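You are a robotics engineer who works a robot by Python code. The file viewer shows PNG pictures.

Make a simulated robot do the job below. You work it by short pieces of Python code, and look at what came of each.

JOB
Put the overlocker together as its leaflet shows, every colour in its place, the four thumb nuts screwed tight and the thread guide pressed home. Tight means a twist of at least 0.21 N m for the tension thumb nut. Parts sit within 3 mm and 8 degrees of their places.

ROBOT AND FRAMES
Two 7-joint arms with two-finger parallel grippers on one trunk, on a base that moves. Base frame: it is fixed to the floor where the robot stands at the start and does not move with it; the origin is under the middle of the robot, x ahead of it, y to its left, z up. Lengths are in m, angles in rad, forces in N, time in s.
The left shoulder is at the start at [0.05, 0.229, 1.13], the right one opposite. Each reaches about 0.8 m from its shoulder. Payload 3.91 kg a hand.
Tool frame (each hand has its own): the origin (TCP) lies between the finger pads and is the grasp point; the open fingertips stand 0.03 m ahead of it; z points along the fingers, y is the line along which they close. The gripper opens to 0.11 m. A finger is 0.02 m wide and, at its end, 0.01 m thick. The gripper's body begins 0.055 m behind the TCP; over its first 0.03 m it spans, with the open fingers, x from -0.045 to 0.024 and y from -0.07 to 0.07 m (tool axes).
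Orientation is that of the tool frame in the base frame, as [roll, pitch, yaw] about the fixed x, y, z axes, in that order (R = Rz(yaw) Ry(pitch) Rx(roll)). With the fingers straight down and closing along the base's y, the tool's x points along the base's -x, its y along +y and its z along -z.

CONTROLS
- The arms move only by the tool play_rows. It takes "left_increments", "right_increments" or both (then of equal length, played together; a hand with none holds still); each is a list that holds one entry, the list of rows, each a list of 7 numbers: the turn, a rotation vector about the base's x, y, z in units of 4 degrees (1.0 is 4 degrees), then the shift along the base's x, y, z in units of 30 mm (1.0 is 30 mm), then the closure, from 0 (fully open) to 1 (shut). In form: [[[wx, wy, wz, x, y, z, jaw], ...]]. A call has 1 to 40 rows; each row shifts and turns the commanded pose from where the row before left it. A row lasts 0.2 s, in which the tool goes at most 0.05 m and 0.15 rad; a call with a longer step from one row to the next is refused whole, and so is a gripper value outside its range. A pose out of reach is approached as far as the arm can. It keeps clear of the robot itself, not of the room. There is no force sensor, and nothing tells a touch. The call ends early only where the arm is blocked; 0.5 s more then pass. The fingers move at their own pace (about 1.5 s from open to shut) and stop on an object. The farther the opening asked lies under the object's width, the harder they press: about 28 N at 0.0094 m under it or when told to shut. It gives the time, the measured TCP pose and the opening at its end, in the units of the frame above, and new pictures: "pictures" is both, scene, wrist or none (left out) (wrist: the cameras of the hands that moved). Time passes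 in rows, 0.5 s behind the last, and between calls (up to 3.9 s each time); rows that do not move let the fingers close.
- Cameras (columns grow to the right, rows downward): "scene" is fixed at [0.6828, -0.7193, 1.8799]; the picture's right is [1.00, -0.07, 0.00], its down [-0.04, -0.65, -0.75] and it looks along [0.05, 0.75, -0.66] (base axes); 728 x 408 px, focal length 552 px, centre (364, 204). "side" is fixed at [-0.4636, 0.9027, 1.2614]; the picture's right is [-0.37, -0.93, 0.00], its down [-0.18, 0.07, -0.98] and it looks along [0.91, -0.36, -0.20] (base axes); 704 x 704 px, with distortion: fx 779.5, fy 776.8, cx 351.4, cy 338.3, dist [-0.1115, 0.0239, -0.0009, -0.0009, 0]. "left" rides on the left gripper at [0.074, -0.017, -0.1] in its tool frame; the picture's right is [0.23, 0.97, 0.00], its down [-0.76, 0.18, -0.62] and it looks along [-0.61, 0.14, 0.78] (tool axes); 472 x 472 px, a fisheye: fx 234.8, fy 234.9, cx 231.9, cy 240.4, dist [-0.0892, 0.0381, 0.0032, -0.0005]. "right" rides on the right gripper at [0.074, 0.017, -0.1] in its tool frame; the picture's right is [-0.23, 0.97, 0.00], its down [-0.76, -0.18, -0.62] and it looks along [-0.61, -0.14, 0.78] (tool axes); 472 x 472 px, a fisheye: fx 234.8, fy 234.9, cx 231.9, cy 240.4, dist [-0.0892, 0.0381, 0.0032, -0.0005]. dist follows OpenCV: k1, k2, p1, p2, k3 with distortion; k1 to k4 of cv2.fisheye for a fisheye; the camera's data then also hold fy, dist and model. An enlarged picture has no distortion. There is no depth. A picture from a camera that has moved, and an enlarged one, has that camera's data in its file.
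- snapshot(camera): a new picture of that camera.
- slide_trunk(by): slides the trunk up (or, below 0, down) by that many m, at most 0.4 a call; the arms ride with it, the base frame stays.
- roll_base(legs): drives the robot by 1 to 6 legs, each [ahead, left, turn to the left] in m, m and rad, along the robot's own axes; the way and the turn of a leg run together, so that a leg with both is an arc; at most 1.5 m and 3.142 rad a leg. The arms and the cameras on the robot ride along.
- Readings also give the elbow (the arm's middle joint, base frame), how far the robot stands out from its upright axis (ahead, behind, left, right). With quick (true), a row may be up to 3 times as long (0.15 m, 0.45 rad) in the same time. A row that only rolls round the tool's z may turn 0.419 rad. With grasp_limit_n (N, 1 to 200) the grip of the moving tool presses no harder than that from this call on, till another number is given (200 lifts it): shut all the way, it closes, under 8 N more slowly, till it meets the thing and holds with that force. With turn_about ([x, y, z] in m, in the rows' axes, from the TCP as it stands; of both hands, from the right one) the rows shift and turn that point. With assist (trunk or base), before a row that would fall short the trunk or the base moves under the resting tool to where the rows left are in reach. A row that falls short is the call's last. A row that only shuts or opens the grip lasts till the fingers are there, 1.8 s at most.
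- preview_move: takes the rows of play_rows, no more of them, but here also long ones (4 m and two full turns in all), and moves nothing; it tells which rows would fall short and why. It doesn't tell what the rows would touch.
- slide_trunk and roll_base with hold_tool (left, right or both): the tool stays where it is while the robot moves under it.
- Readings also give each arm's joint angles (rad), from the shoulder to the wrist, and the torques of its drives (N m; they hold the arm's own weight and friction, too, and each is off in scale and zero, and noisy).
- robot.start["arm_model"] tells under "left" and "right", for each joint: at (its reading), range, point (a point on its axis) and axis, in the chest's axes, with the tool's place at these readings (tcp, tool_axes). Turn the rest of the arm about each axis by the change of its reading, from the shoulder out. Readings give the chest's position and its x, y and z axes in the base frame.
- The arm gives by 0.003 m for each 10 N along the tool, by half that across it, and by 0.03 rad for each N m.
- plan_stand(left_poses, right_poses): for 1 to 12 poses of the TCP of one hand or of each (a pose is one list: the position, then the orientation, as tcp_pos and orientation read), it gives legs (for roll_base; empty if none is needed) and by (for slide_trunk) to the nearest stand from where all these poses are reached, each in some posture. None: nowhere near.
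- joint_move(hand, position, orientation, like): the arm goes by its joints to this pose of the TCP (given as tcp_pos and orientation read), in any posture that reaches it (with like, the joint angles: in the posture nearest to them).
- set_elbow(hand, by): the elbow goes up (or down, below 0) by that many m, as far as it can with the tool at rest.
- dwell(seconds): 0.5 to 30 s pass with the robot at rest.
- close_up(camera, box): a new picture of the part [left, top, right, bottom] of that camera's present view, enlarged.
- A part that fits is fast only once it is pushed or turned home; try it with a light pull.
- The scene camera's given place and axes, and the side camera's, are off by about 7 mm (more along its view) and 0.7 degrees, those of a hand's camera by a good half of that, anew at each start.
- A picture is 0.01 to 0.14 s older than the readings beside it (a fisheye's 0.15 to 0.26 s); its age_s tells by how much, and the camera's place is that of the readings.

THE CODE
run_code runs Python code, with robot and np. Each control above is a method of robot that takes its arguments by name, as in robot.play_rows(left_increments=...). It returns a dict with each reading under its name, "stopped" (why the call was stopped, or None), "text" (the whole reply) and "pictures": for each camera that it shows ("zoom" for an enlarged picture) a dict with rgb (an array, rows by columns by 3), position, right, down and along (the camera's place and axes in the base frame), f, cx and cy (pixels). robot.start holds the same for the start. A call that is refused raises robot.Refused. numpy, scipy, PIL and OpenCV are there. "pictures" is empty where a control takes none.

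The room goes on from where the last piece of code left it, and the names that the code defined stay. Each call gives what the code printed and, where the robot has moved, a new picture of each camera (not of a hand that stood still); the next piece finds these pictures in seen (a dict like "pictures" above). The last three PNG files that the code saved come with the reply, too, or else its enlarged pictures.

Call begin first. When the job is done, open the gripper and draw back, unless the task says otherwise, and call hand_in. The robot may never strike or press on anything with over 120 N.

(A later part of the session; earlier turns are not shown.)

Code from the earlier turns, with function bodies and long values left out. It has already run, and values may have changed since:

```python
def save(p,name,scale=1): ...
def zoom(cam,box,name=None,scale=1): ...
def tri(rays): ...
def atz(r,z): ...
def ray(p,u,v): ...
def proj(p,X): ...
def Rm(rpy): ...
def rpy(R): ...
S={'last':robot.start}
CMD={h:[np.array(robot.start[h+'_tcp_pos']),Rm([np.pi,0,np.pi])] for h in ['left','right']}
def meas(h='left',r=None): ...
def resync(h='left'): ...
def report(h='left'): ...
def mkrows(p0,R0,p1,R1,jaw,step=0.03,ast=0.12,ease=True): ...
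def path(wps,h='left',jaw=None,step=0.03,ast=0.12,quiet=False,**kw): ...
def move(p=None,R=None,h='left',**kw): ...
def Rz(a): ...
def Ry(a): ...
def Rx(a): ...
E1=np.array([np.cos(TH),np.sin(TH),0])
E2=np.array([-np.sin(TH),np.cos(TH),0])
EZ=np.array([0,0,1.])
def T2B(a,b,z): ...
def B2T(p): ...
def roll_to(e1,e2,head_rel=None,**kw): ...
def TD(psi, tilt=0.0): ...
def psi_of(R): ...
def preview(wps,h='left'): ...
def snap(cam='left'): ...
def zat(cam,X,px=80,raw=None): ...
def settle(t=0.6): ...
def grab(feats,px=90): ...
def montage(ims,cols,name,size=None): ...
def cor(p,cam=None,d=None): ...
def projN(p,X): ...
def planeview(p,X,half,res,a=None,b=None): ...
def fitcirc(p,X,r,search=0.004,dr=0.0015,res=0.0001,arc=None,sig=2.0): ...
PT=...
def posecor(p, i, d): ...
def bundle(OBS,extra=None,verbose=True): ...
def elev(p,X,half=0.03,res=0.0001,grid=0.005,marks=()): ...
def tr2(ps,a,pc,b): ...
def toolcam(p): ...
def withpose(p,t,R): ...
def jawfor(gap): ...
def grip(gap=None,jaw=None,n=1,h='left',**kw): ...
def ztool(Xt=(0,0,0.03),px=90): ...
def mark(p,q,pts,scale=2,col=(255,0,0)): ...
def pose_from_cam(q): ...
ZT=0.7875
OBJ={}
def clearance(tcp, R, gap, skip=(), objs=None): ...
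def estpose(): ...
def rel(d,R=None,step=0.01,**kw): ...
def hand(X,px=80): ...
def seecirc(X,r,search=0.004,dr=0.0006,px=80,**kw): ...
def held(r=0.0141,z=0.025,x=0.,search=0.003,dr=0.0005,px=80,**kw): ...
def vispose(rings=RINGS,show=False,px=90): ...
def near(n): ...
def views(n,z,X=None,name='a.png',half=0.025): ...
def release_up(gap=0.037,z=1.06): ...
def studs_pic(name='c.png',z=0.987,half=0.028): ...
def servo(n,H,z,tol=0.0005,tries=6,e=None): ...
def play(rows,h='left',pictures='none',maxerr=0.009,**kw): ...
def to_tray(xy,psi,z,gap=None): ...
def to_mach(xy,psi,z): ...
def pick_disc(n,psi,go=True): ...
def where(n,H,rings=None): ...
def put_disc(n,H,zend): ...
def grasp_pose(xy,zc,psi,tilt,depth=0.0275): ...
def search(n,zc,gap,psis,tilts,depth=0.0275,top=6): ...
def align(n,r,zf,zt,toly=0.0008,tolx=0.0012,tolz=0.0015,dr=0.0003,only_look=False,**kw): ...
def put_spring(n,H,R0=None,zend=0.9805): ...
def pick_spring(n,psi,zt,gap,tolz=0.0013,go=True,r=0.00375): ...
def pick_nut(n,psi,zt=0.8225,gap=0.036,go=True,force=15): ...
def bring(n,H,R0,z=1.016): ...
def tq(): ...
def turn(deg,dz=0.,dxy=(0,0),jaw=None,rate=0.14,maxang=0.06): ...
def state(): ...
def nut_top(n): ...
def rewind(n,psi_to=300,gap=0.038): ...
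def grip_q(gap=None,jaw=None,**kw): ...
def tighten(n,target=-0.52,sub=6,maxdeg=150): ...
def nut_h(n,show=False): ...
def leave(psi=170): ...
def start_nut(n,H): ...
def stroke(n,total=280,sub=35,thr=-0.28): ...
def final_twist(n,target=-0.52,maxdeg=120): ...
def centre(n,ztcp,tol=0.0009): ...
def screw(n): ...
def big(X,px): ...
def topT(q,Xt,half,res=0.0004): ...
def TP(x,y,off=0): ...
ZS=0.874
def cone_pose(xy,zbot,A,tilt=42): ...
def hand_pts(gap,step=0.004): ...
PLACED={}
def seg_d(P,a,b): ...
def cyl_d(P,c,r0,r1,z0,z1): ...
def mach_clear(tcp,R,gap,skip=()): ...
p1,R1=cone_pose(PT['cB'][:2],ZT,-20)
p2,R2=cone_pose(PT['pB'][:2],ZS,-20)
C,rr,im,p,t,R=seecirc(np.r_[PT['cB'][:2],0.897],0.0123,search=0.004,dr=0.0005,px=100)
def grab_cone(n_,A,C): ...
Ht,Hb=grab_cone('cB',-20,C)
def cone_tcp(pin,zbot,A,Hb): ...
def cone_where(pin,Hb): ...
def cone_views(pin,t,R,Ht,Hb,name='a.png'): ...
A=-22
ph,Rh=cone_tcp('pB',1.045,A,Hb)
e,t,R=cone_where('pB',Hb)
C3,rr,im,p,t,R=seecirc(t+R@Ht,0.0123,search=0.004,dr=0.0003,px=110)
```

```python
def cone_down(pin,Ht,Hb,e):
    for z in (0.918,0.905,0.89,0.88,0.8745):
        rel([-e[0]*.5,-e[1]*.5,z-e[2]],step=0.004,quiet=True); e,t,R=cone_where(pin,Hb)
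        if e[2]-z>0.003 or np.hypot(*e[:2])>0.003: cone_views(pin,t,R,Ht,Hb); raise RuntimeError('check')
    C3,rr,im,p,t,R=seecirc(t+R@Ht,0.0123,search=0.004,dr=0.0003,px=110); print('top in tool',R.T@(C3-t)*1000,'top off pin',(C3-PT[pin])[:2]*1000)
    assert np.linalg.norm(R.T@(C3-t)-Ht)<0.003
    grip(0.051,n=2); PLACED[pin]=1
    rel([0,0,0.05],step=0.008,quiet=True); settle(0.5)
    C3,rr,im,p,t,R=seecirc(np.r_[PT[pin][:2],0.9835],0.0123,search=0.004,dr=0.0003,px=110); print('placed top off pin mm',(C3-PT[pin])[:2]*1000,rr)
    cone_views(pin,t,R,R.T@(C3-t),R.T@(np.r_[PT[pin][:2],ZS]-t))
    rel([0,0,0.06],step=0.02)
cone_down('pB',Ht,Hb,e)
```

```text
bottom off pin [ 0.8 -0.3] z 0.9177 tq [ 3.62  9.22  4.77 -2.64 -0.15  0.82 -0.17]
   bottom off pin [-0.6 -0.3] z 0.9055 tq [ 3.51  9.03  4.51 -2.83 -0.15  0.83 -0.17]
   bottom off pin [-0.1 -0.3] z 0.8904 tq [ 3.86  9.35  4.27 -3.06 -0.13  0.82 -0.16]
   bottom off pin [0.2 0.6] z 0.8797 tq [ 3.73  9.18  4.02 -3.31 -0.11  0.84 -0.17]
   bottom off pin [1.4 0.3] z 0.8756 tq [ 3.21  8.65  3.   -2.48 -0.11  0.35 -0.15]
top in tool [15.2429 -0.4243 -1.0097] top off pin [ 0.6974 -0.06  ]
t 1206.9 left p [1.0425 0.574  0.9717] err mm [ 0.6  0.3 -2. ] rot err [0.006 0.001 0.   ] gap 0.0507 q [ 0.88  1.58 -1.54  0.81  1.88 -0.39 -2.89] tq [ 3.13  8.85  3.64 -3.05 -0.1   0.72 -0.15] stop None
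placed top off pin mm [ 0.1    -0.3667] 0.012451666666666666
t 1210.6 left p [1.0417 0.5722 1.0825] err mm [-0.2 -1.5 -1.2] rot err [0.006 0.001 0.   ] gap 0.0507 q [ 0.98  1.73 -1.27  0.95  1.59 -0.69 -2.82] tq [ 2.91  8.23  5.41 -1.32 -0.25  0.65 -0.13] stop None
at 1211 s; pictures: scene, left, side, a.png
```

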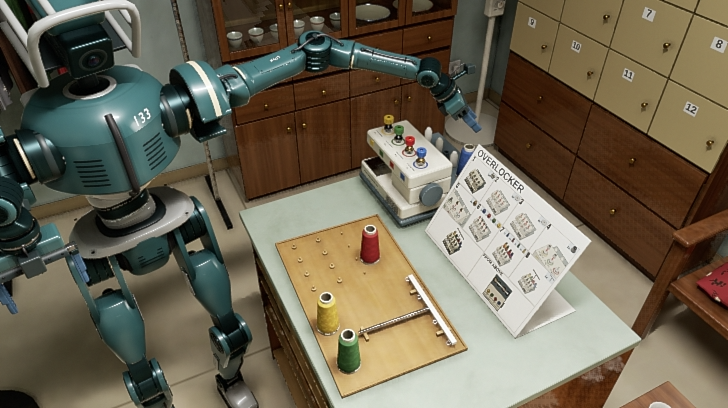

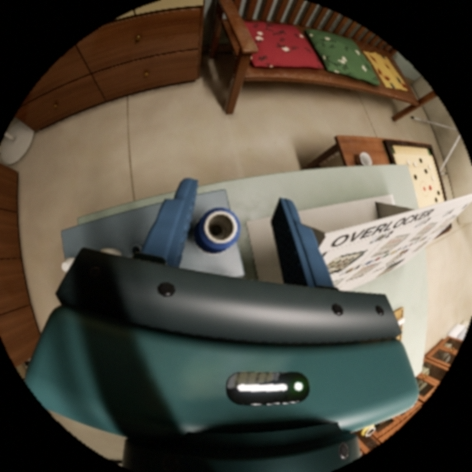

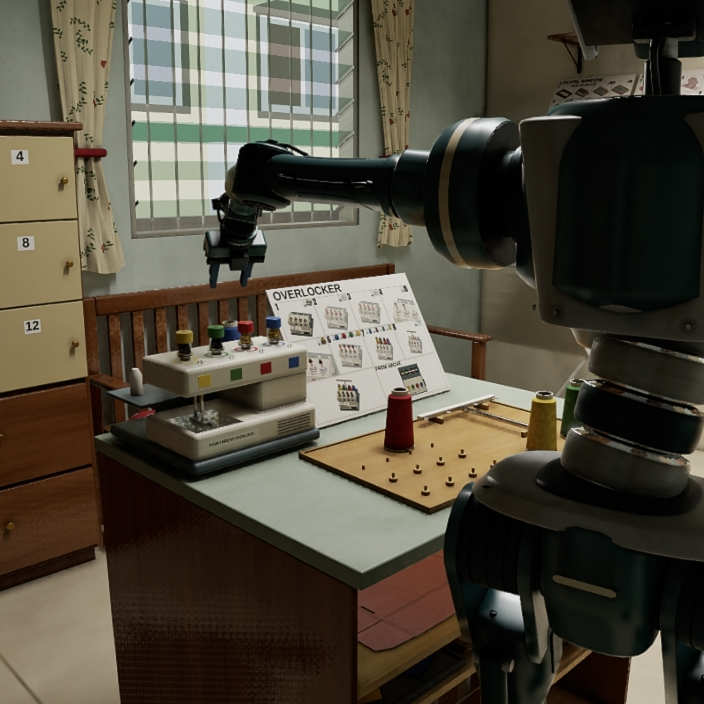

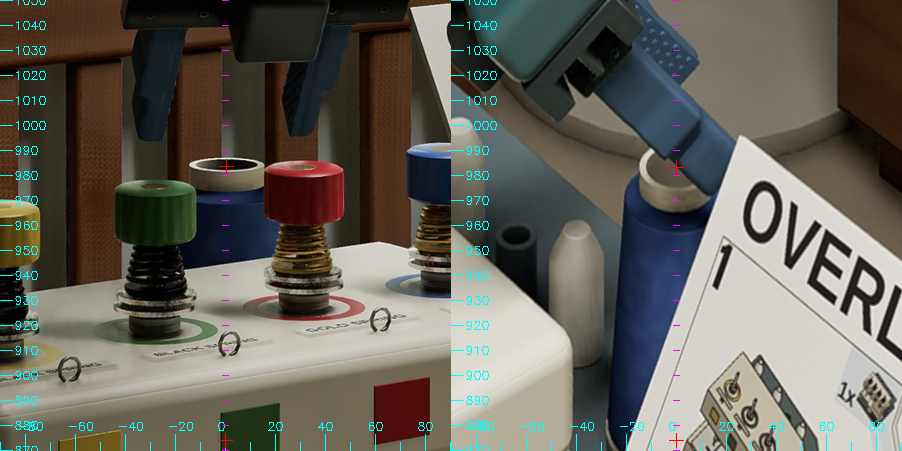

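```python
def hover_cone(n_,A,via):
    p1,R1=cone_pose(PT[n_][:2],ZT,A)
    wps=via(R1)+[(p1+[0,0,0.06],R1,0.025)]
    r=preview(wps+[(p1,None)]); assert 'every row' in r['text']
    path(wps,jaw=jawfor(0.064)); settle()
    C,rr,im,p,t,R=seecirc(np.r_[PT[n_][:2],0.897],0.0123,search=0.004,dr=0.0005,px=100); print(n_,B2T(C),rr,C-PT[n_])
    montage([im,p['rgb']],2,'b.png',300)
    assert np.linalg.norm(C-PT[n_])<0.003 and abs(rr-0.0123)<0.0003
    return C
def carry_cone(pin,A,Ht,Hb,via):
    ph,Rh=cone_tcp(pin,1.045,A,Hb); wps=via+[(ph,Rh,0.025),(cone_tcp(pin,0.933,A,Hb)[0],None,0.015)]
    print([mach_clear(*cone_tcp(pin,z,A,Hb),0.051)[0] for z in (0.874,0.89,0.92,0.95)])
    r=preview(wps+[(cone_tcp(pin,0.874,A,Hb)[0],None)]); assert 'every row' in r['text']
    path(wps); e,t,R=cone_where(pin,Hb)
    C3,rr,im,p,t,R=seecirc(t+R@Ht,0.0123,search=0.004,dr=0.0003,px=110); print('top in tool',R.T@(C3-t)*1000)
    assert np.linalg.norm(R.T@(C3-t)-Ht)<0.001
    cone_views(pin,t,R,Ht,Hb,'b.png'); return e
C=hover_cone('cR',-25,lambda R1:[(T2B(0.96,0.14,1.10),R1,0.03),(T2B(0.86,0.05,1.02),None,0.03)])
Ht,Hb=grab_cone('cR',-25,C)
e=carry_cone('pR',-16,Ht,Hb,[(T2B(0.87,0.07,1.02),None,0.02),(T2B(0.93,0.13,1.145),None,0.025)])
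```

```text
every row is in reach
t 1215.2 left p [0.7403 0.3391 0.946 ] err mm [ 0.7  0.  -0.1] rot err [ 0.002 -0.005  0.006] gap 0.0635 q [ 0.92  1.64 -1.6   2.26  0.34 -1.25 -1.11] tq [ 3.56  4.38  4.24  1.57 -0.56 -0.26 -0.19] stop None
cR [0.8219 0.0268 0.897 ] 0.012318333333333332 [ 0.0001 -0.0006  0.0002]
   off [ 1.5 -0.6 -0.9]
t 1219.3 left p [0.7382 0.3378 0.8864] err mm [-0.9 -0.4 -0.3] rot err [ 0.001 -0.005  0.005] gap 0.0446 q [ 0.82  1.51 -1.67  2.13  0.21 -1.21 -0.97] tq [ 4.23  5.04  3.9   2.07 -0.51 -0.48 -0.16] stop None
top in tool [15.2478 -0.3451  0.4569] r 0.012448333333333334
[(4.6, 'pB', 'tip+'), (5.7, 'pB', 'tip+'), (13.1, 'pB', 'tip+'), (38.3, 'pB', 'tip+')]
every row is in reach
t 1229.0 left p [1.0162 0.6335 1.0333] err mm [-0.2 -0.1  0.7] rot err [ 0.001 -0.001 -0.005] gap 0.0442 q [ 1.01  1.8  -1.57  0.99  1.71 -0.49 -2.74] tq [ 1.02  8.34  4.98 -2.71 -0.26  0.76 -0.13] stop None
   bottom off pin [-0.6  0.6] z 0.9332 tq [ 1.64  8.23  4.93 -3.   -0.19  0.79 -0.17]
top in tool [15.233  -0.3321  0.4436]
at 1230 s; pictures: scene, left, side, a.png, b.png
```

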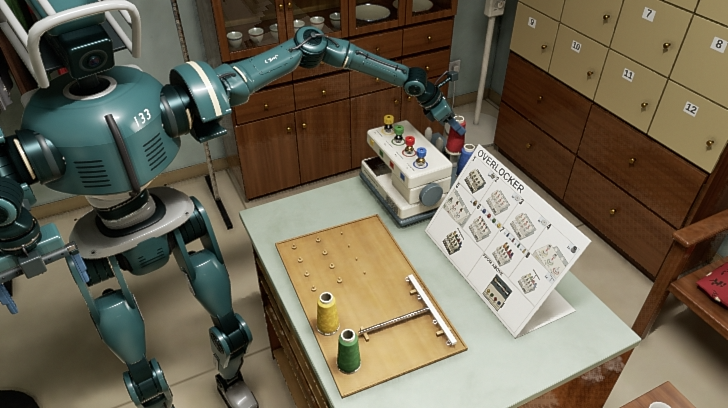

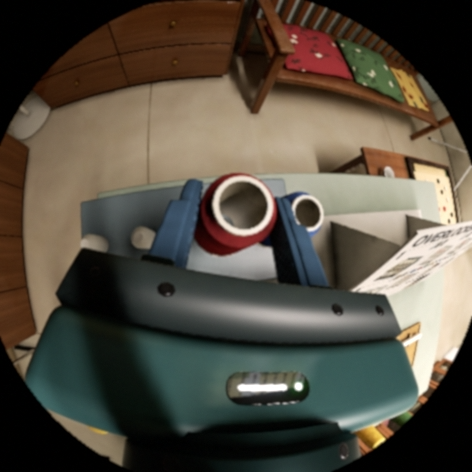

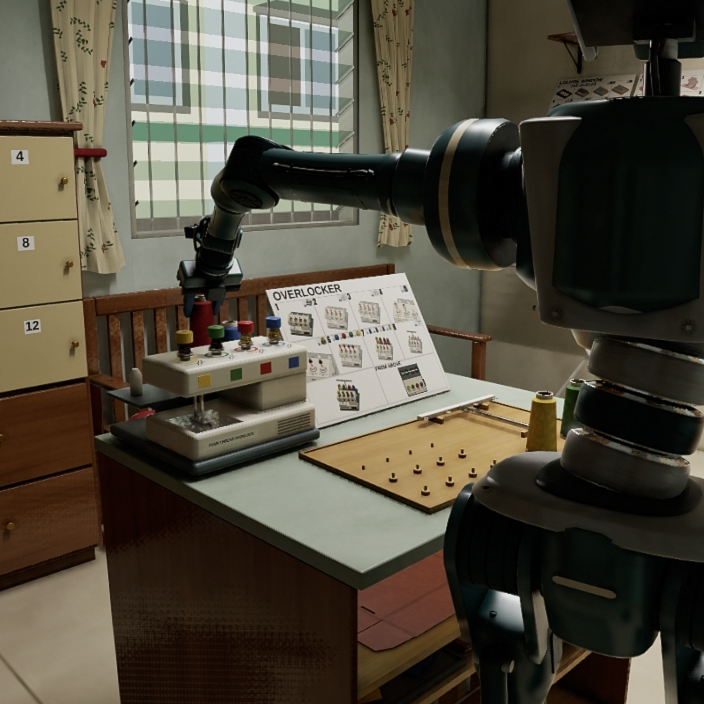

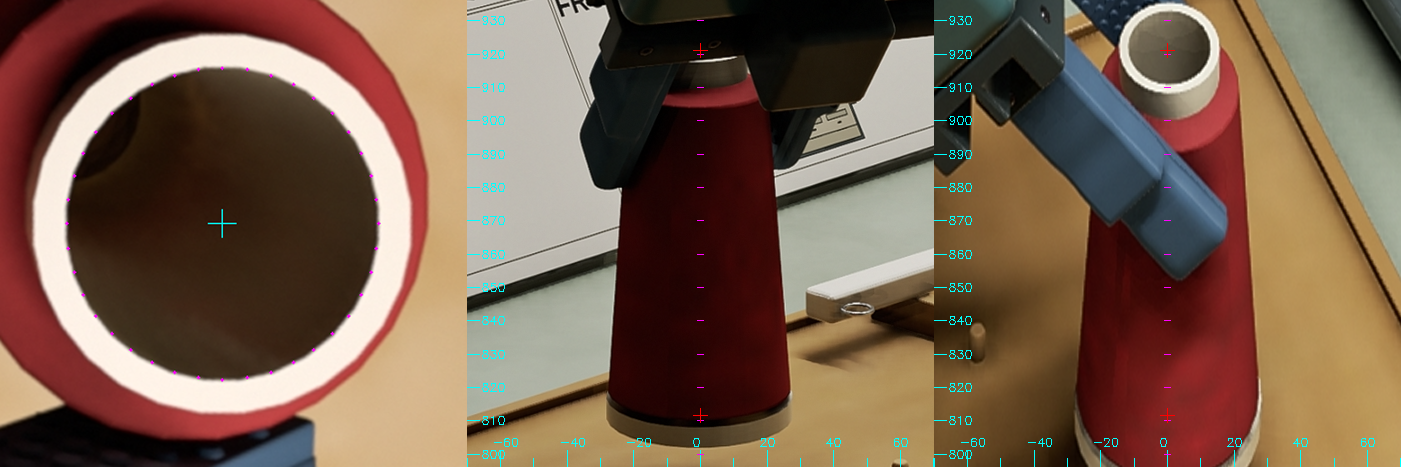

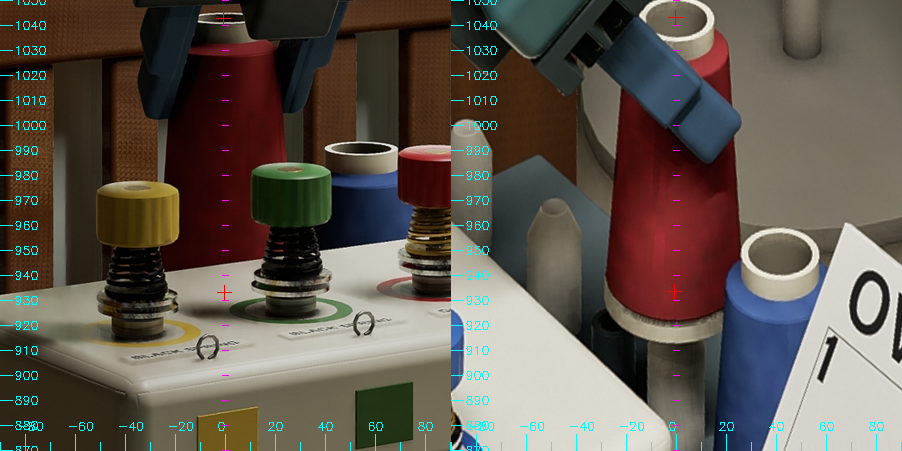

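```python
cone_down('pR',Ht,Hb,e)
C=hover_cone('cY',-62,lambda R1:[(T2B(0.96,0.12,1.11),TD(-30,-42),0.03),(T2B(0.78,-0.08,1.04),R1,0.03),(T2B(0.66,-0.125,0.99),None,0.03)])
Ht,Hb=grab_cone('cY',-62,C)
for A in (0,8):
    print(A); preview([(T2B(0.70,-0.12,1.0),None),(T2B(0.85,0.0,1.10),TD(-30,-42)),(T2B(0.95,0.22,1.145),TD(A,-42)),(cone_tcp('pY',1.045,A,Hb)[0],None),(cone_tcp('pY',0.874,A,Hb)[0],None)])
```

```text
bottom off pin [0.3 0.7] z 0.9174 tq [ 1.94  8.04  4.75 -3.21 -0.18  0.81 -0.16]
   bottom off pin [-0.   0.8] z 0.906 tq [ 1.87  8.39  4.42 -3.36 -0.16  0.82 -0.16]
   bottom off pin [ 1.1 -1.4] z 0.8888 tq [ 1.94  8.1   4.08 -3.55 -0.13  0.8  -0.15]
   bottom off pin [0.4 0.8] z 0.8793 tq [ 1.82  7.98  3.99 -3.74 -0.13  0.82 -0.16]
   bottom off pin [-0.4  0.8] z 0.8764 tq [ 1.95  7.71  3.87 -3.75 -0.12  0.81 -0.16]
top in tool [15.2299 -0.2622  0.4405] top off pin [0.0711 0.6376]
t 1238.8 left p [1.0162 0.634  0.9758] err mm [0.3 1.1 0.3] rot err [ 0.003 -0.001 -0.001] gap 0.0511 q [ 0.99  1.7  -1.76  0.9   1.89 -0.33 -2.79] tq [ 1.73  7.35  3.63 -3.49 -0.11  0.7  -0.16] stop None
placed top off pin mm [-0.5667 -0.9   ] 0.012400000000000001
t 1242.4 left p [1.0154 0.634  1.0854] err mm [-0.5  1.1 -0.1] rot err [ 0.002  0.002 -0.003] gap 0.0511 q [ 1.    1.86 -1.4   1.03  1.65 -0.63 -2.76] tq [ 1.41  6.88  5.1  -2.57 -0.08  0.73 -0.21] stop None
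every row is in reach
t 1248.8 left p [0.6224 0.1169 0.9462] err mm [-2.2 -0.7  0.1] rot err [0.004 0.001 0.003] gap 0.0648 q [ 0.87  1.06 -1.38  2.2   0.31 -1.38 -1.58] tq [ 8.03  1.82  5.03  2.87 -0.7   0.07 -0.16] stop None
cY [ 0.6264 -0.1364  0.897 ] 0.012333333333333333 [-0.0011  0.0013  0.0002]
   off [-0.2 -1.9 -0.1]
   off [-0.4 -0.9  0.2]
   off [-0.   0.7  0.2]
t 1255.0 left p [0.6227 0.1169 0.8865] err mm [-1.9 -0.5  0.9] rot err [ 0.002 -0.     0.002] gap 0.0448 q [ 0.77  1.   -1.43  2.06  0.17 -1.27 -1.51] tq [ 8.14  2.04  4.83  3.53 -0.7   0.02 -0.16] stop None
top in tool [14.5418  0.1989 -1.8498] r 0.012400000000000001
0
every row is in reach
8
every row is in reach
at 1257 s; pictures: scene, left, side, b.png, a.png
```

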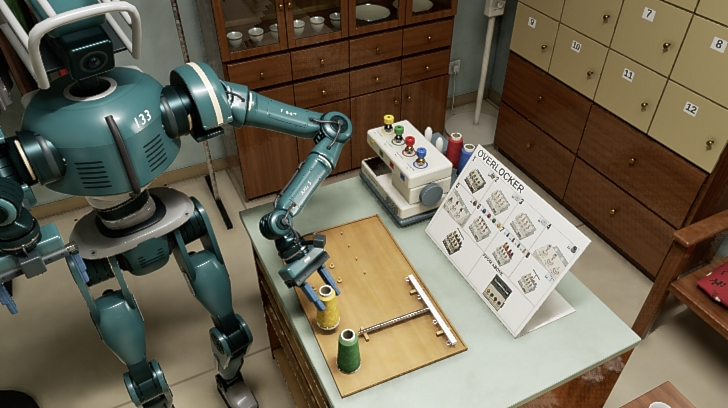

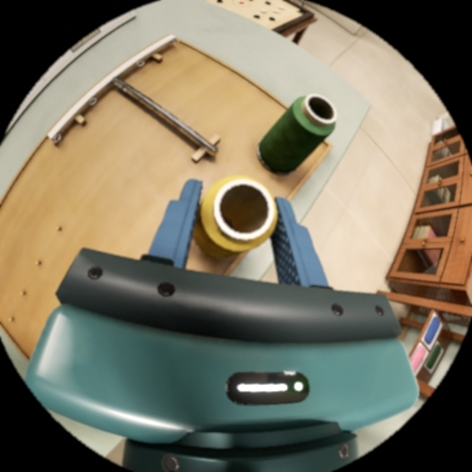

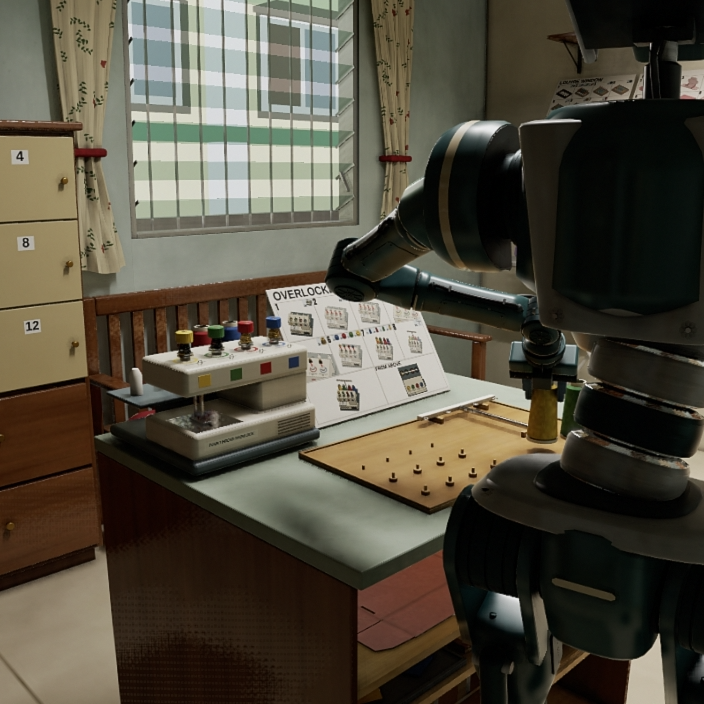

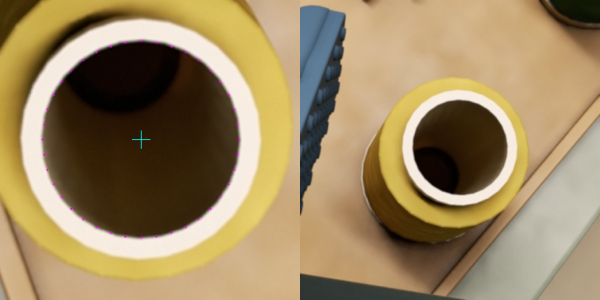

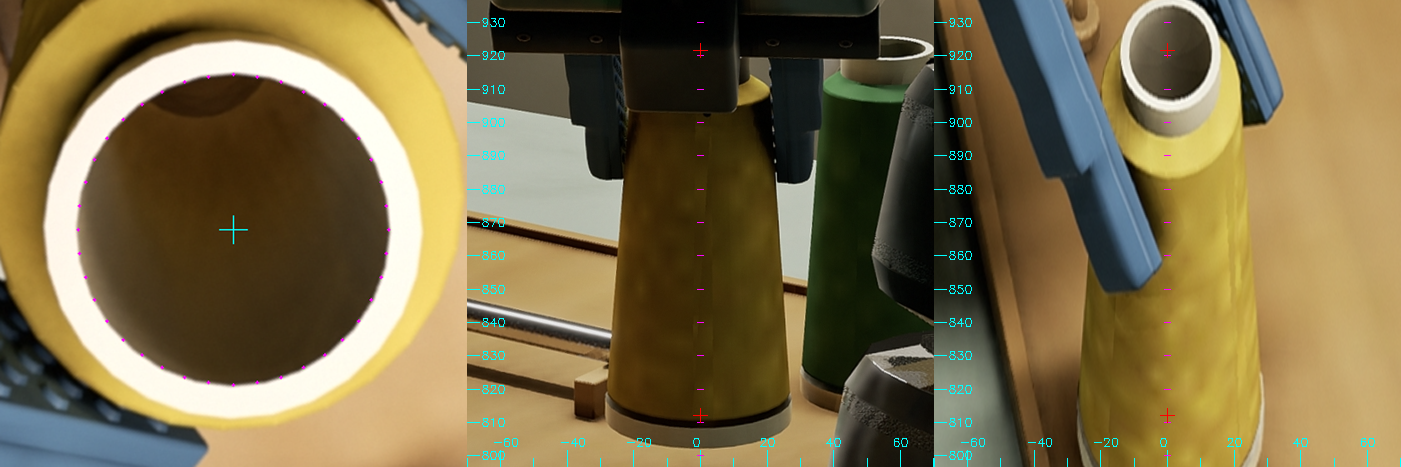

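```python
e=carry_cone('pY',0,Ht,Hb,[(T2B(0.70,-0.12,1.0),None,0.02),(T2B(0.85,0.0,1.11),TD(-30,-42),0.025),(T2B(0.94,0.22,1.145),TD(0,-42),0.025)])
cone_down('pY',Ht,Hb,e)
for A in (8,15): print(A,mach_clear(*cone_tcp('pG',0.874,A,Hb),0.051))
C=hover_cone('cG',-68,lambda R1:[(T2B(0.96,0.2,1.12),TD(-15,-42),0.03),(T2B(0.78,-0.1,1.04),R1,0.03),(T2B(0.65,-0.23,0.99),None,0.03)])
Ht,Hb=grab_cone('cG',-68,C)
for A in (8,15):
    print(A); preview([(T2B(0.68,-0.2,1.0),None),(T2B(0.85,0.0,1.11),TD(-30,-42)),(T2B(0.94,0.22,1.145),TD(A,-42)),(cone_tcp('pG',1.045,A,Hb)[0],None),(cone_tcp('pG',0.874,A,Hb)[0],None)])
```

```text
[(19.2, 'head', 'body'), (35.2, 'head', 'body'), (55.6, 'rG', 'body'), (75.6, 'rG', 'body')]
every row is in reach
t 1267.4 left p [0.9593 0.7716 1.0321] err mm [-1.   1.9  0.7] rot err [ 0.009 -0.     0.001] gap 0.0448 q [ 1.38  1.99 -1.85  0.97  1.54 -0.56 -2.61] tq [-2.17  1.01  5.19 -2.69 -0.2   0.65 -0.17] stop None
   bottom off pin [-0.8  1.4] z 0.9346 tq [-2.55  1.48  5.05 -2.46 -0.25  0.76 -0.17]
top in tool [14.5096  0.217  -1.8791]
   bottom off pin [-0.3  1.2] z 0.9156 tq [-2.31  1.11  4.84 -2.57 -0.25  0.75 -0.17]
   bottom off pin [-0.5  0.2] z 0.906 tq [-2.56  0.35  4.65 -2.74 -0.23  0.73 -0.16]
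   bottom off pin [-0.8  0.3] z 0.8897 tq [-2.2  -0.25  4.43 -2.98 -0.21  0.75 -0.17]
   bottom off pin [ 0.1 -0.5] z 0.8791 tq [-1.34 -0.63  3.95 -3.34 -0.13  0.82 -0.22]
   bottom off pin [-0.6 -0.5] z 0.8754 tq [-1.36 -1.37  3.8  -3.52 -0.1   0.84 -0.22]
top in tool [14.4316  0.2096 -1.9496] top off pin [-0.7287 -1.2314]
t 1276.8 left p [0.9593 0.769  0.9743] err mm [-2.1  0.7  0.3] rot err [-0.003  0.001 -0.   ] gap 0.0506 q [ 1.52  1.9  -2.16  0.87  1.66 -0.42 -2.62] tq [-2.36 -0.78  3.87 -2.88 -0.19  0.65 -0.15] stop None
placed top off pin mm [ 0.0667 -0.0817] 0.012515000000000002
t 1280.6 left p [0.9601 0.768  1.0835] err mm [-1.3 -0.3 -0.5] rot err [-0.002  0.001 -0.001] gap 0.0506 q [ 1.3   2.04 -1.64  1.    1.52 -0.7  -2.65] tq [-2.99  2.83  5.3  -1.61 -0.31  0.6  -0.14] stop None
8 [(2.4, 'pY', 'f-'), (19.2, 'head', 'body'), (19.3, 'pR', 'f+')]
15 [(4.7, 'pY', 'f-'), (17.5, 'pR', 'f+'), (18.2, 'rY', 'body')]
every row is in reach
t 1287.9 left p [0.6701 0.0115 0.946 ] err mm [-1.6  1.1 -0.1] rot err [ 0.002 -0.007  0.005] gap 0.0638 q [ 1.08  0.86 -1.46  1.78  0.46 -1.15 -1.78] tq [11.2  -0.13  6.06  2.16 -0.71  0.07 -0.13] stop None
cG [ 0.6279 -0.2551  0.897 ] 0.012381666666666668 [-0.001   0.0002  0.0002]
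   off [-0.  -0.3 -0.4]
t 1291.8 left p [0.6729 0.0112 0.8868] err mm [1.3 2.  0.4] rot err [ 0.001 -0.004 -0.005] gap 0.0448 q [ 1.01  0.8  -1.52  1.67  0.36 -1.04 -1.7 ] tq [11.71  0.51  5.72  2.26 -0.63  0.02 -0.18] stop None
top in tool [14.5498 -0.241  -0.941 ] r 0.012451666666666666
8
every row is in reach
15
every row is in reach
at 1294 s; pictures: scene, left, side, b.png, a.png
```

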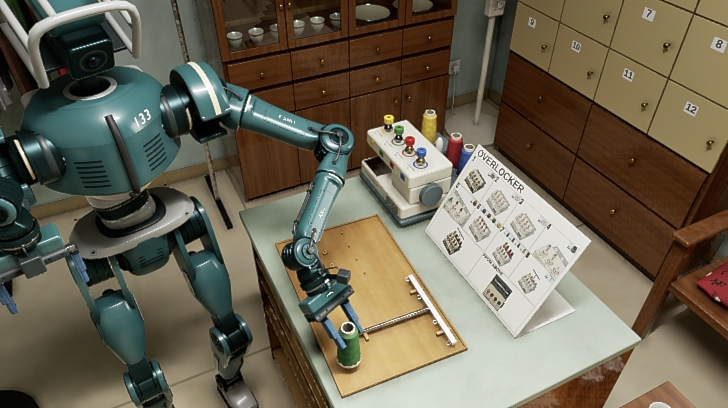

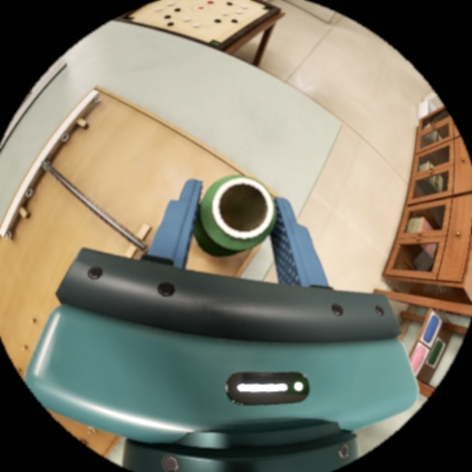

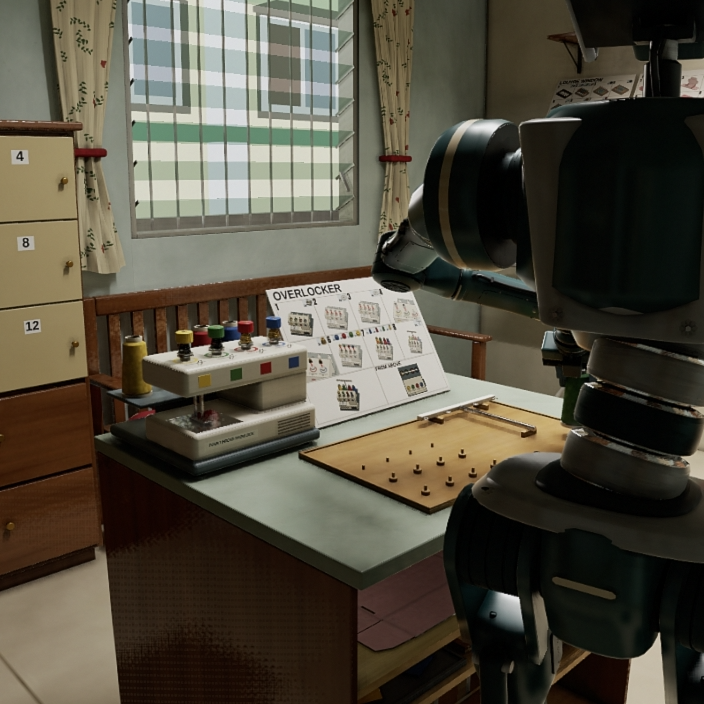

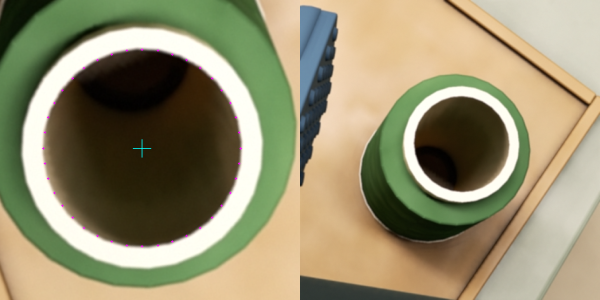

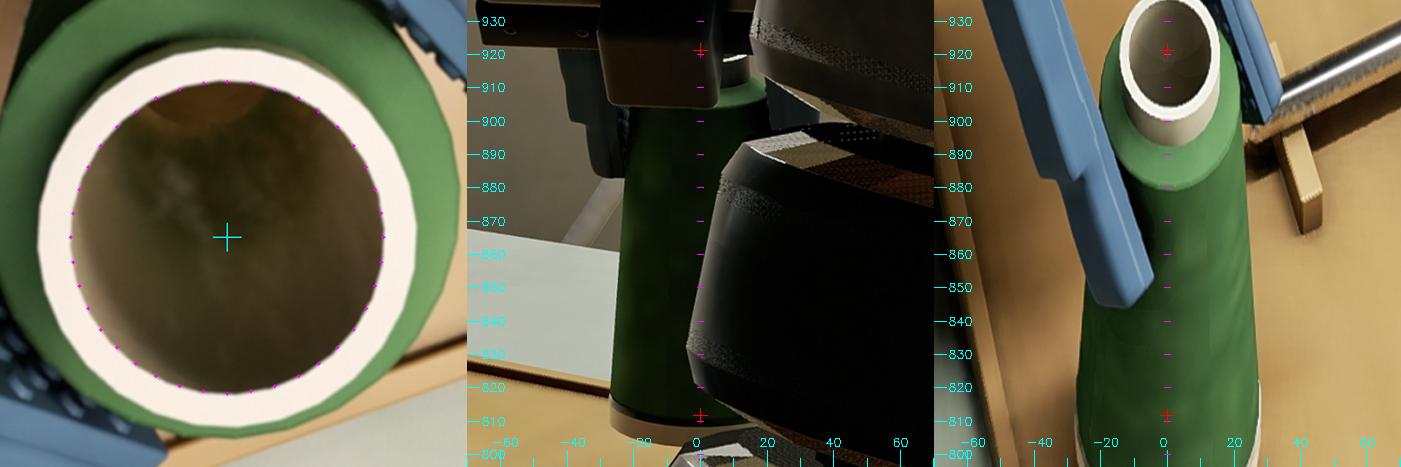

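```python
e=carry_cone('pG',15,Ht,Hb,[(T2B(0.68,-0.2,1.0),None,0.02),(T2B(0.85,0.0,1.11),TD(-30,-42),0.025),(T2B(0.94,0.22,1.145),TD(15,-42),0.025)])
cone_down('pG',Ht,Hb,e)
gs=zoom('side',[412,385,540,450]); gs['cam']='side'; gc=zoom('scene',[345,268,475,352]); gc['cam']='scene'
save(gs,'b.png',1.5); save(gc,'c.png',1.8)
```

```text
[(5.0, 'pY', 'tip-'), (6.0, 'pY', 'tip-'), (11.8, 'pY', 'tip-'), (37.5, 'pY', 'tip-')]
every row is in reach
t 1304.8 left p [0.9853 0.7095 1.0324] err mm [-1.6  2.8  0.3] rot err [ 0.003  0.    -0.002] gap 0.0448 q [ 1.24  1.83 -1.7   0.99  1.21 -0.78 -2.02] tq [ 0.08  3.26  4.9  -2.15 -0.59  0.27 -0.16] stop None
   bottom off pin [-1.3  2.2] z 0.9336 tq [ 0.66  3.64  4.9  -2.47 -0.55  0.37 -0.17]
top in tool [14.5428 -0.3087 -0.9471]
   bottom off pin [-0.   1.3] z 0.9167 tq [ 0.84  4.32  4.57 -2.75 -0.53  0.35 -0.16]
   bottom off pin [-0.1 -0.3] z 0.9053 tq [ 0.62  3.76  4.23 -3.16 -0.51  0.38 -0.12]
   bottom off pin [ 0.2 -0.6] z 0.8902 tq [ 1.03  5.03  4.05 -3.21 -0.5   0.31 -0.18]
   bottom off pin [0.9 0.9] z 0.88 tq [ 1.41  5.06  3.78 -3.57 -0.47  0.3  -0.17]
   bottom off pin [ 0.8 -0.7] z 0.8743 tq [ 1.02  5.21  3.09 -3.18 -0.34  0.11 -0.15]
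top in tool [14.545  -0.2877 -0.9453] top off pin [ 0.6586 -0.4522]
t 1314.2 left p [0.9877 0.7057 0.9739] err mm [0.6 0.8 0.1] rot err [ 0.006 -0.001  0.007] gap 0.0506 q [ 1.18  1.72 -1.91  0.9   1.3  -0.61 -1.9 ] tq [ 1.03  4.21  3.51 -3.65 -0.32  0.22 -0.19] stop None
placed top off pin mm [-0.1517 -0.615 ] 0.012451666666666666
t 1317.9 left p [0.9864 0.7051 1.084 ] err mm [-0.7  0.2  0.2] rot err [0.002 0.    0.004] gap 0.0506 q [ 1.25  1.88 -1.52  1.03  1.15 -0.94 -2.1 ] tq [-0.37  3.43  4.79 -1.1  -0.59  0.48 -0.12] stop None
at 1318 s; pictures: scene, left, side, a.png, b.png, c.png
```

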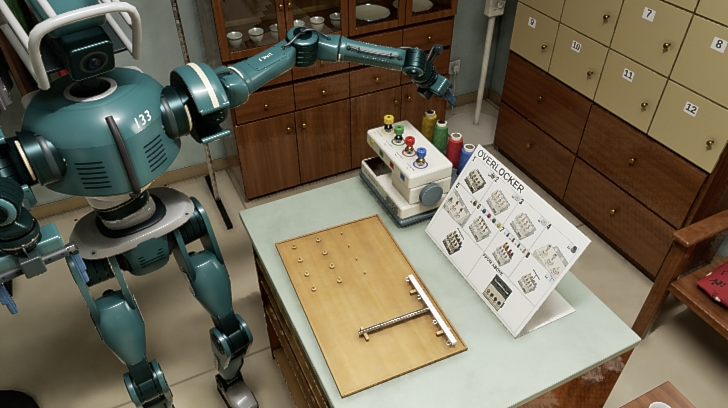

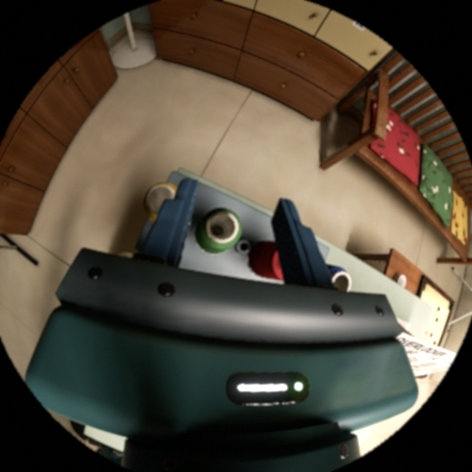

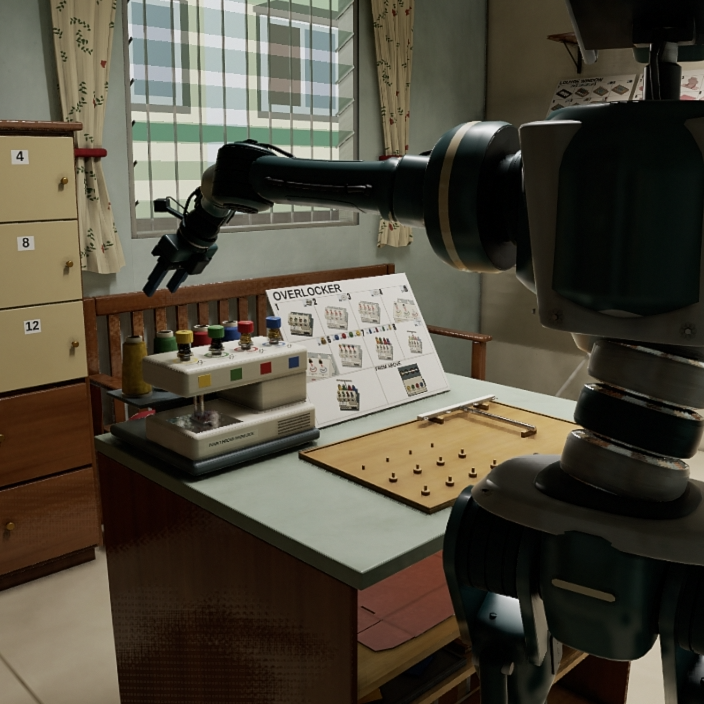

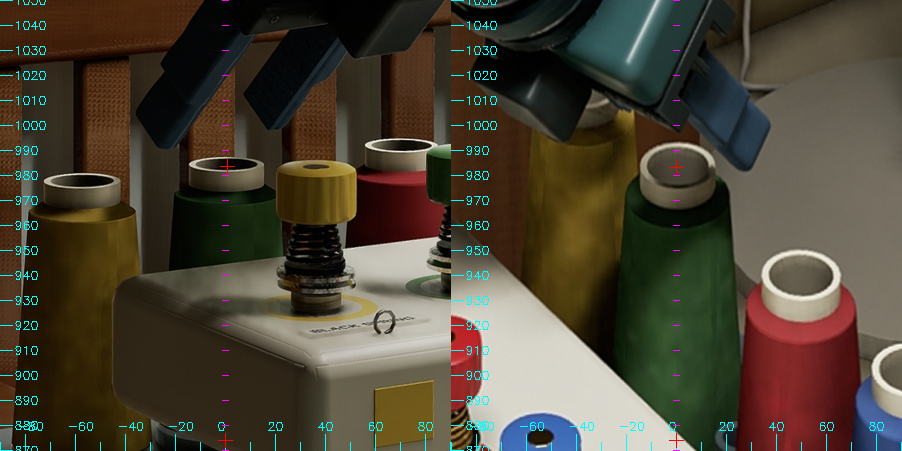

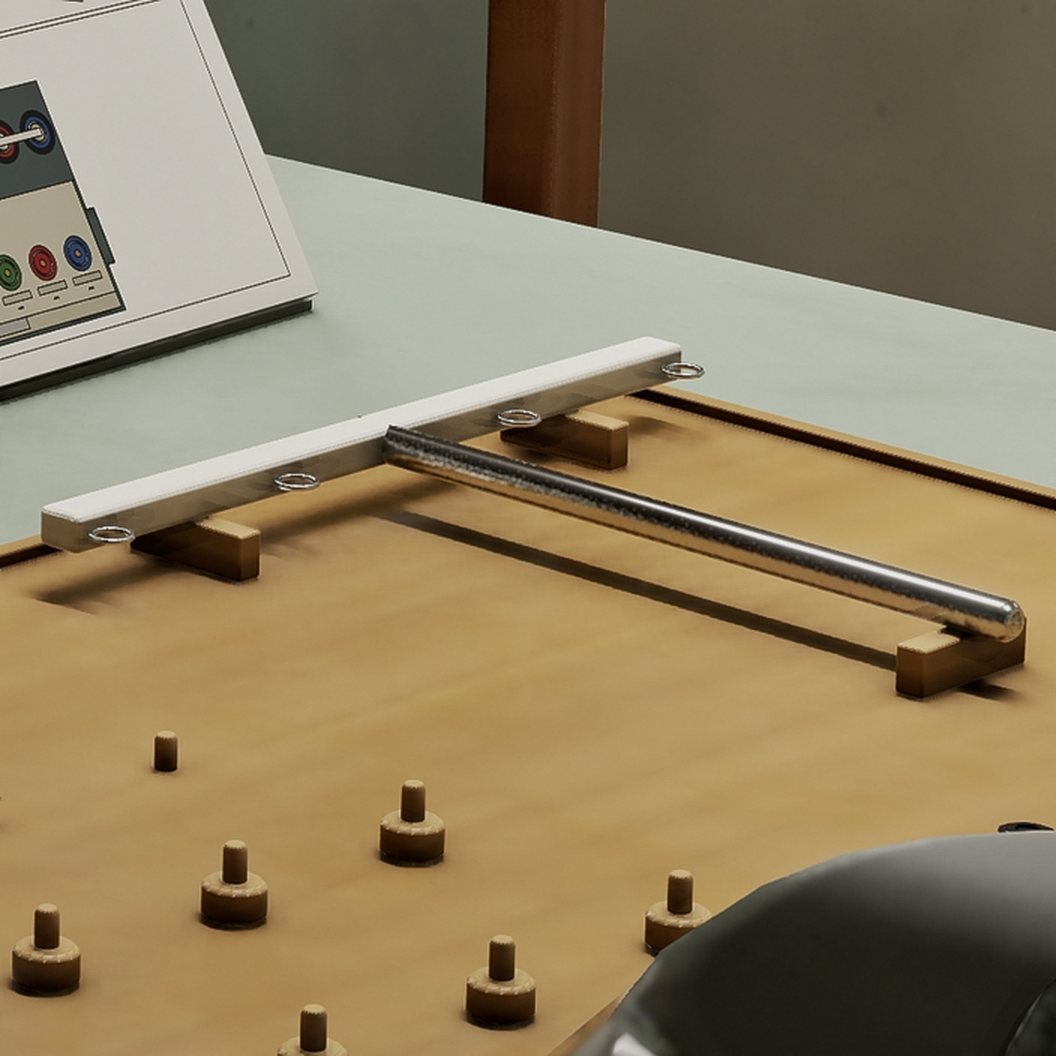

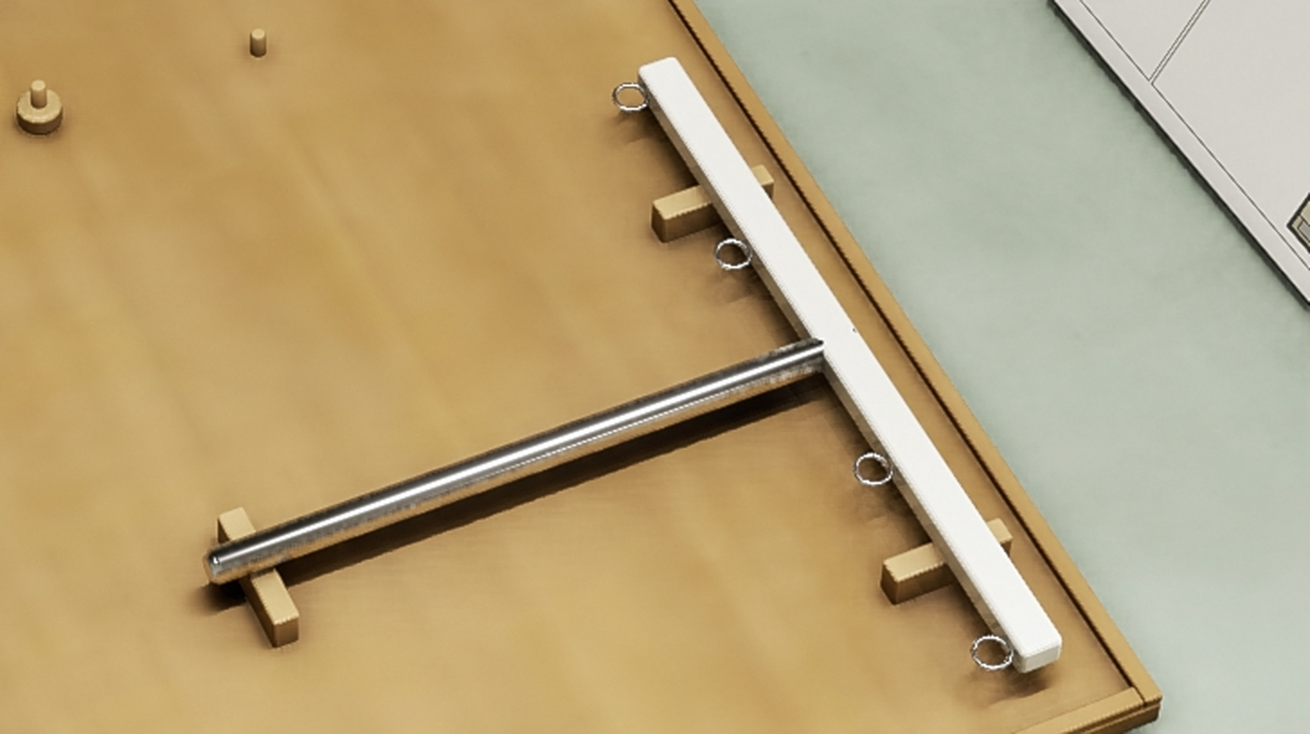

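```python
G={}
for nm,a,b in [('eye0',(111,535),(630,97)),('eye1',(296,481),(733,254)),('eye2',(518,418),(873,469)),('eye3',(682,370),(992,652)),('tip',(1016,621),(209,569)),('bar0 near',(79,521),(639,69)),('bar0 far',(42,508),(675,57)),('bar3 near',(682,349),(1025,657)),('bar3 far',(646,337),(1061,641))]:
    X,e=tri([ray(cor(gs),a[0]/1.5,a[1]/1.5),ray(cor(gc),b[0]/1.8,b[1]/1.8)]); G[nm]=X; print(nm,B2T(X),np.round(e,4))
mid=(G['eye0']+G['eye1']+G['eye2']+G['eye3'])/4
u=mid-G['tip']; print('rod dir',np.degrees(np.arctan2(u@E2,u@E1)),'len to eyes',np.linalg.norm(u),'bar dir',np.degrees(np.arctan2((G['eye0']-G['eye3'])@E2,(G['eye0']-G['eye3'])@E1)))
save(elev(gs,G['tip'],0.02,0.0001),'a.png')
```

```text
eye0 [ 0.868  -0.0995  0.8041] [0.0002 0.0002]
eye1 [ 0.8652 -0.1657  0.8041] [0.0002 0.0002]
eye2 [ 0.8612 -0.2497  0.8039] [0.0001 0.0001]
eye3 [ 0.8582 -0.3157  0.804 ] [0.0001 0.0001]
tip [ 0.6807 -0.1997  0.8042] [0. 0.]
bar0 near [ 0.8738 -0.094   0.8078] [0.0001 0.0001]
bar0 far [ 0.8859 -0.0946  0.8081] [0.0001 0.0001]
bar3 near [ 0.8636 -0.3229  0.8073] [0. 0.]
bar3 far [ 0.875 -0.323  0.808] [0.0003 0.0003]
rod dir -2.502787296092351 len to eyes 0.1826252235196538 bar dir 87.40666371120409
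at 1318 s; pictures: a.png
```

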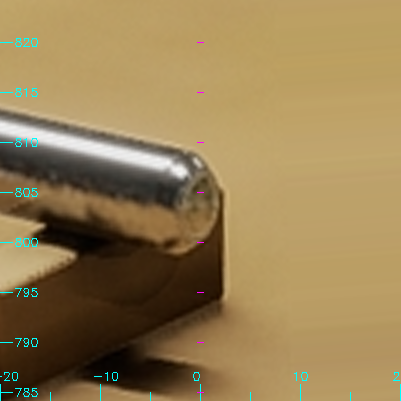

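```python
pr=snap('right'); pr['cam']='right'
for uv in [(147,125),(155,182),(160,207)]: print('furniture foot',B2T(atz(ray(pr,*uv),0.0)))
for uv in [(110,275),(68,175)]: print('side table top',B2T(atz(ray(pr,*uv),0.78)))
print('right elbow',B2T(np.array(S['last']['right_elbow'])),'right tcp',B2T(meas('right')[0]))
path([(T2B(1.05,0.22,1.13),TD(5,-35),0.03),(T2B(0.86,0.12,1.10),TD(0,0),0.03)],jaw=jawfor(0.03))
BASE0=B2T(np.r_[S['last']['robot x, y, heading'][:2],0]); print(BASE0)
roll_to(BASE0[0]-0.005,BASE0[1]-0.30)
r=robot.slide_trunk(by=-0.07); S['last']=r; resync('left'); resync('right'); report()
```

```text
furniture foot [-0.3554 -0.1733  0.    ]
furniture foot [-0.3631 -0.5365  0.    ]
furniture foot [-0.3638 -0.7142  0.    ]
side table top [-0.3086 -0.5183  0.78  ]
side table top [-0.3141 -0.1522  0.78  ]
right elbow [-0.1776 -0.0313  1.3186] right tcp [ 0.1165 -0.0878  1.1486]
t 1321.5 left p [0.7469 0.4397 1.0989] err mm [-2.5  1.  -1.1] rot err [0.003 0.002 0.   ] gap 0.0298 q [ 1.32  2.   -1.27  1.95  1.69 -1.6  -1.8 ] tq [ 1.48  1.53  5.95 -0.95  0.01  0.03 -0.21] stop None
[0.2715 0.2503 0.    ]
base T [ 0.2676 -0.0499  0.    ] -78.32068080476836 None
t 1325.3 left p [0.8573 0.1645 1.0307] err mm [0. 0. 0.] rot err [0. 0. 0.] gap 0.0298 q [ 1.32  2.   -1.27  1.95  1.69 -1.6  -1.8 ] tq [ 0.51  0.4   5.69 -0.55 -0.13  0.12 -0.16] stop None
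at 1325 s; pictures: scene, right, left, side
```

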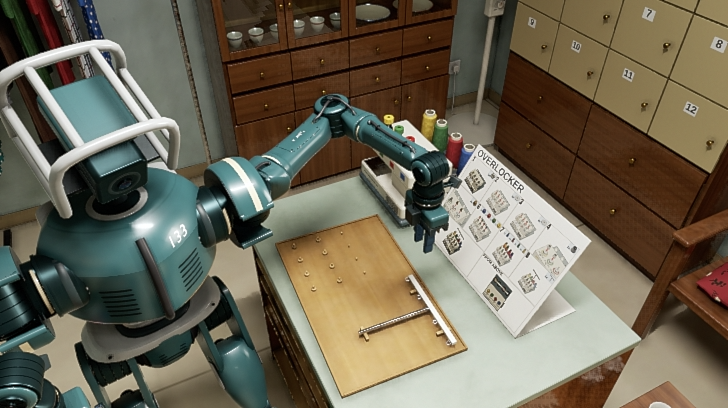

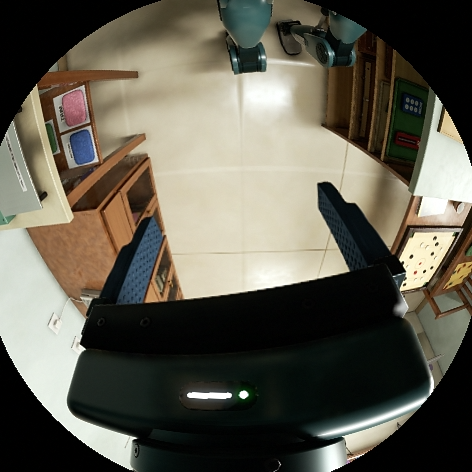

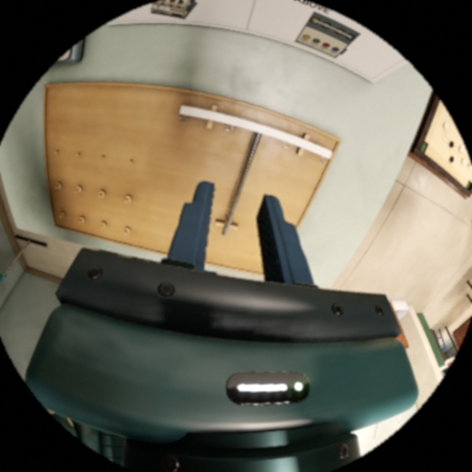

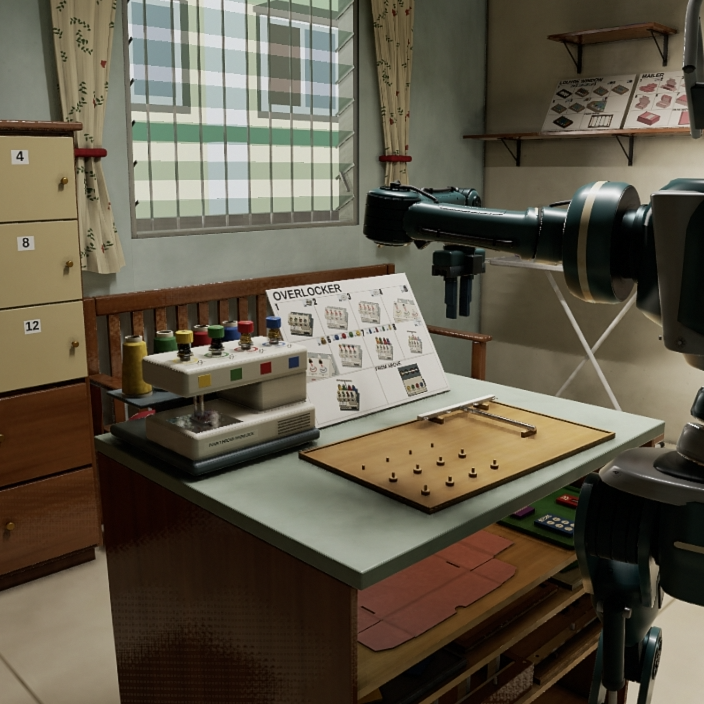

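```python
az=-2.55; uR=np.cos(np.radians(az))*E1+np.sin(np.radians(az))*E2; vR=np.cross(EZ,uR)
tip0=mid-uR*((mid-G['tip'])@uR); tip0[2]=0.804
Gp=tip0+0.158*uR; Rp=TD(az,33); pg=Gp-Rp@[0,0,0.022]
print([mach_clear(pg+[0,0,dz],Rp,0.03)[0] for dz in (0,0.05,0.1,0.2)])
preview([(pg+[0,0,0.16]-0.02*E1,Rp),(pg+[0,0,0.04],None),(pg,None),(pg+[0,0,0.2]-0.02*E1,None),(T2B(0.86,-0.2,1.1),TD(az,-57))])
path([(pg+[0,0,0.16]-0.02*E1,Rp,0.025),(pg+[0,0,0.035],None,0.02)]); settle()
def rodview(name='a.png'):
    p,q,t,R=hand(Gp+0.01*uR,130); im,N=planeview(q,Gp,0.06,0.00015,vR*-1,-uR); im=im.copy()
    for s in (-0.005,0.005): x=int(round(N+s/0.00015)); im[::6,x]=(255,0,255)
    y=int(round(N-0.030/0.00015)); im[y,::6]=(255,0,255)
    f=t+R@[0,0,0.022]; print('finger centre vs grip point (along, across, up) mm',np.round(np.array([(f-Gp)@uR,(f-Gp)@vR,(f-Gp)[2]])*1000,1))
    montage([im,p['rgb']],2,name,600); return f
f=rodview()
```

```text
[(51.1, 'leaf', 'cam'), (75.0, 'leaf', 'cam'), (98.9, 'leaf', 'cam'), (146.7, 'leaf', 'cam')]
every row is in reach
t 1328.6 left p [0.863  0.1321 0.8553] err mm [-2.3 -0.5 -2.2] rot err [ 0.     0.001 -0.003] gap 0.0298 q [ 1.1   1.6  -1.67  1.34  2.22 -1.38 -2.32] tq [ 3.91  4.82  4.56 -0.56  0.29 -0.27 -0.13] stop None
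finger centre vs grip point (along, across, up) mm [-1.5  0.  33.4]
at 1329 s; pictures: scene, left, side, a.png
```

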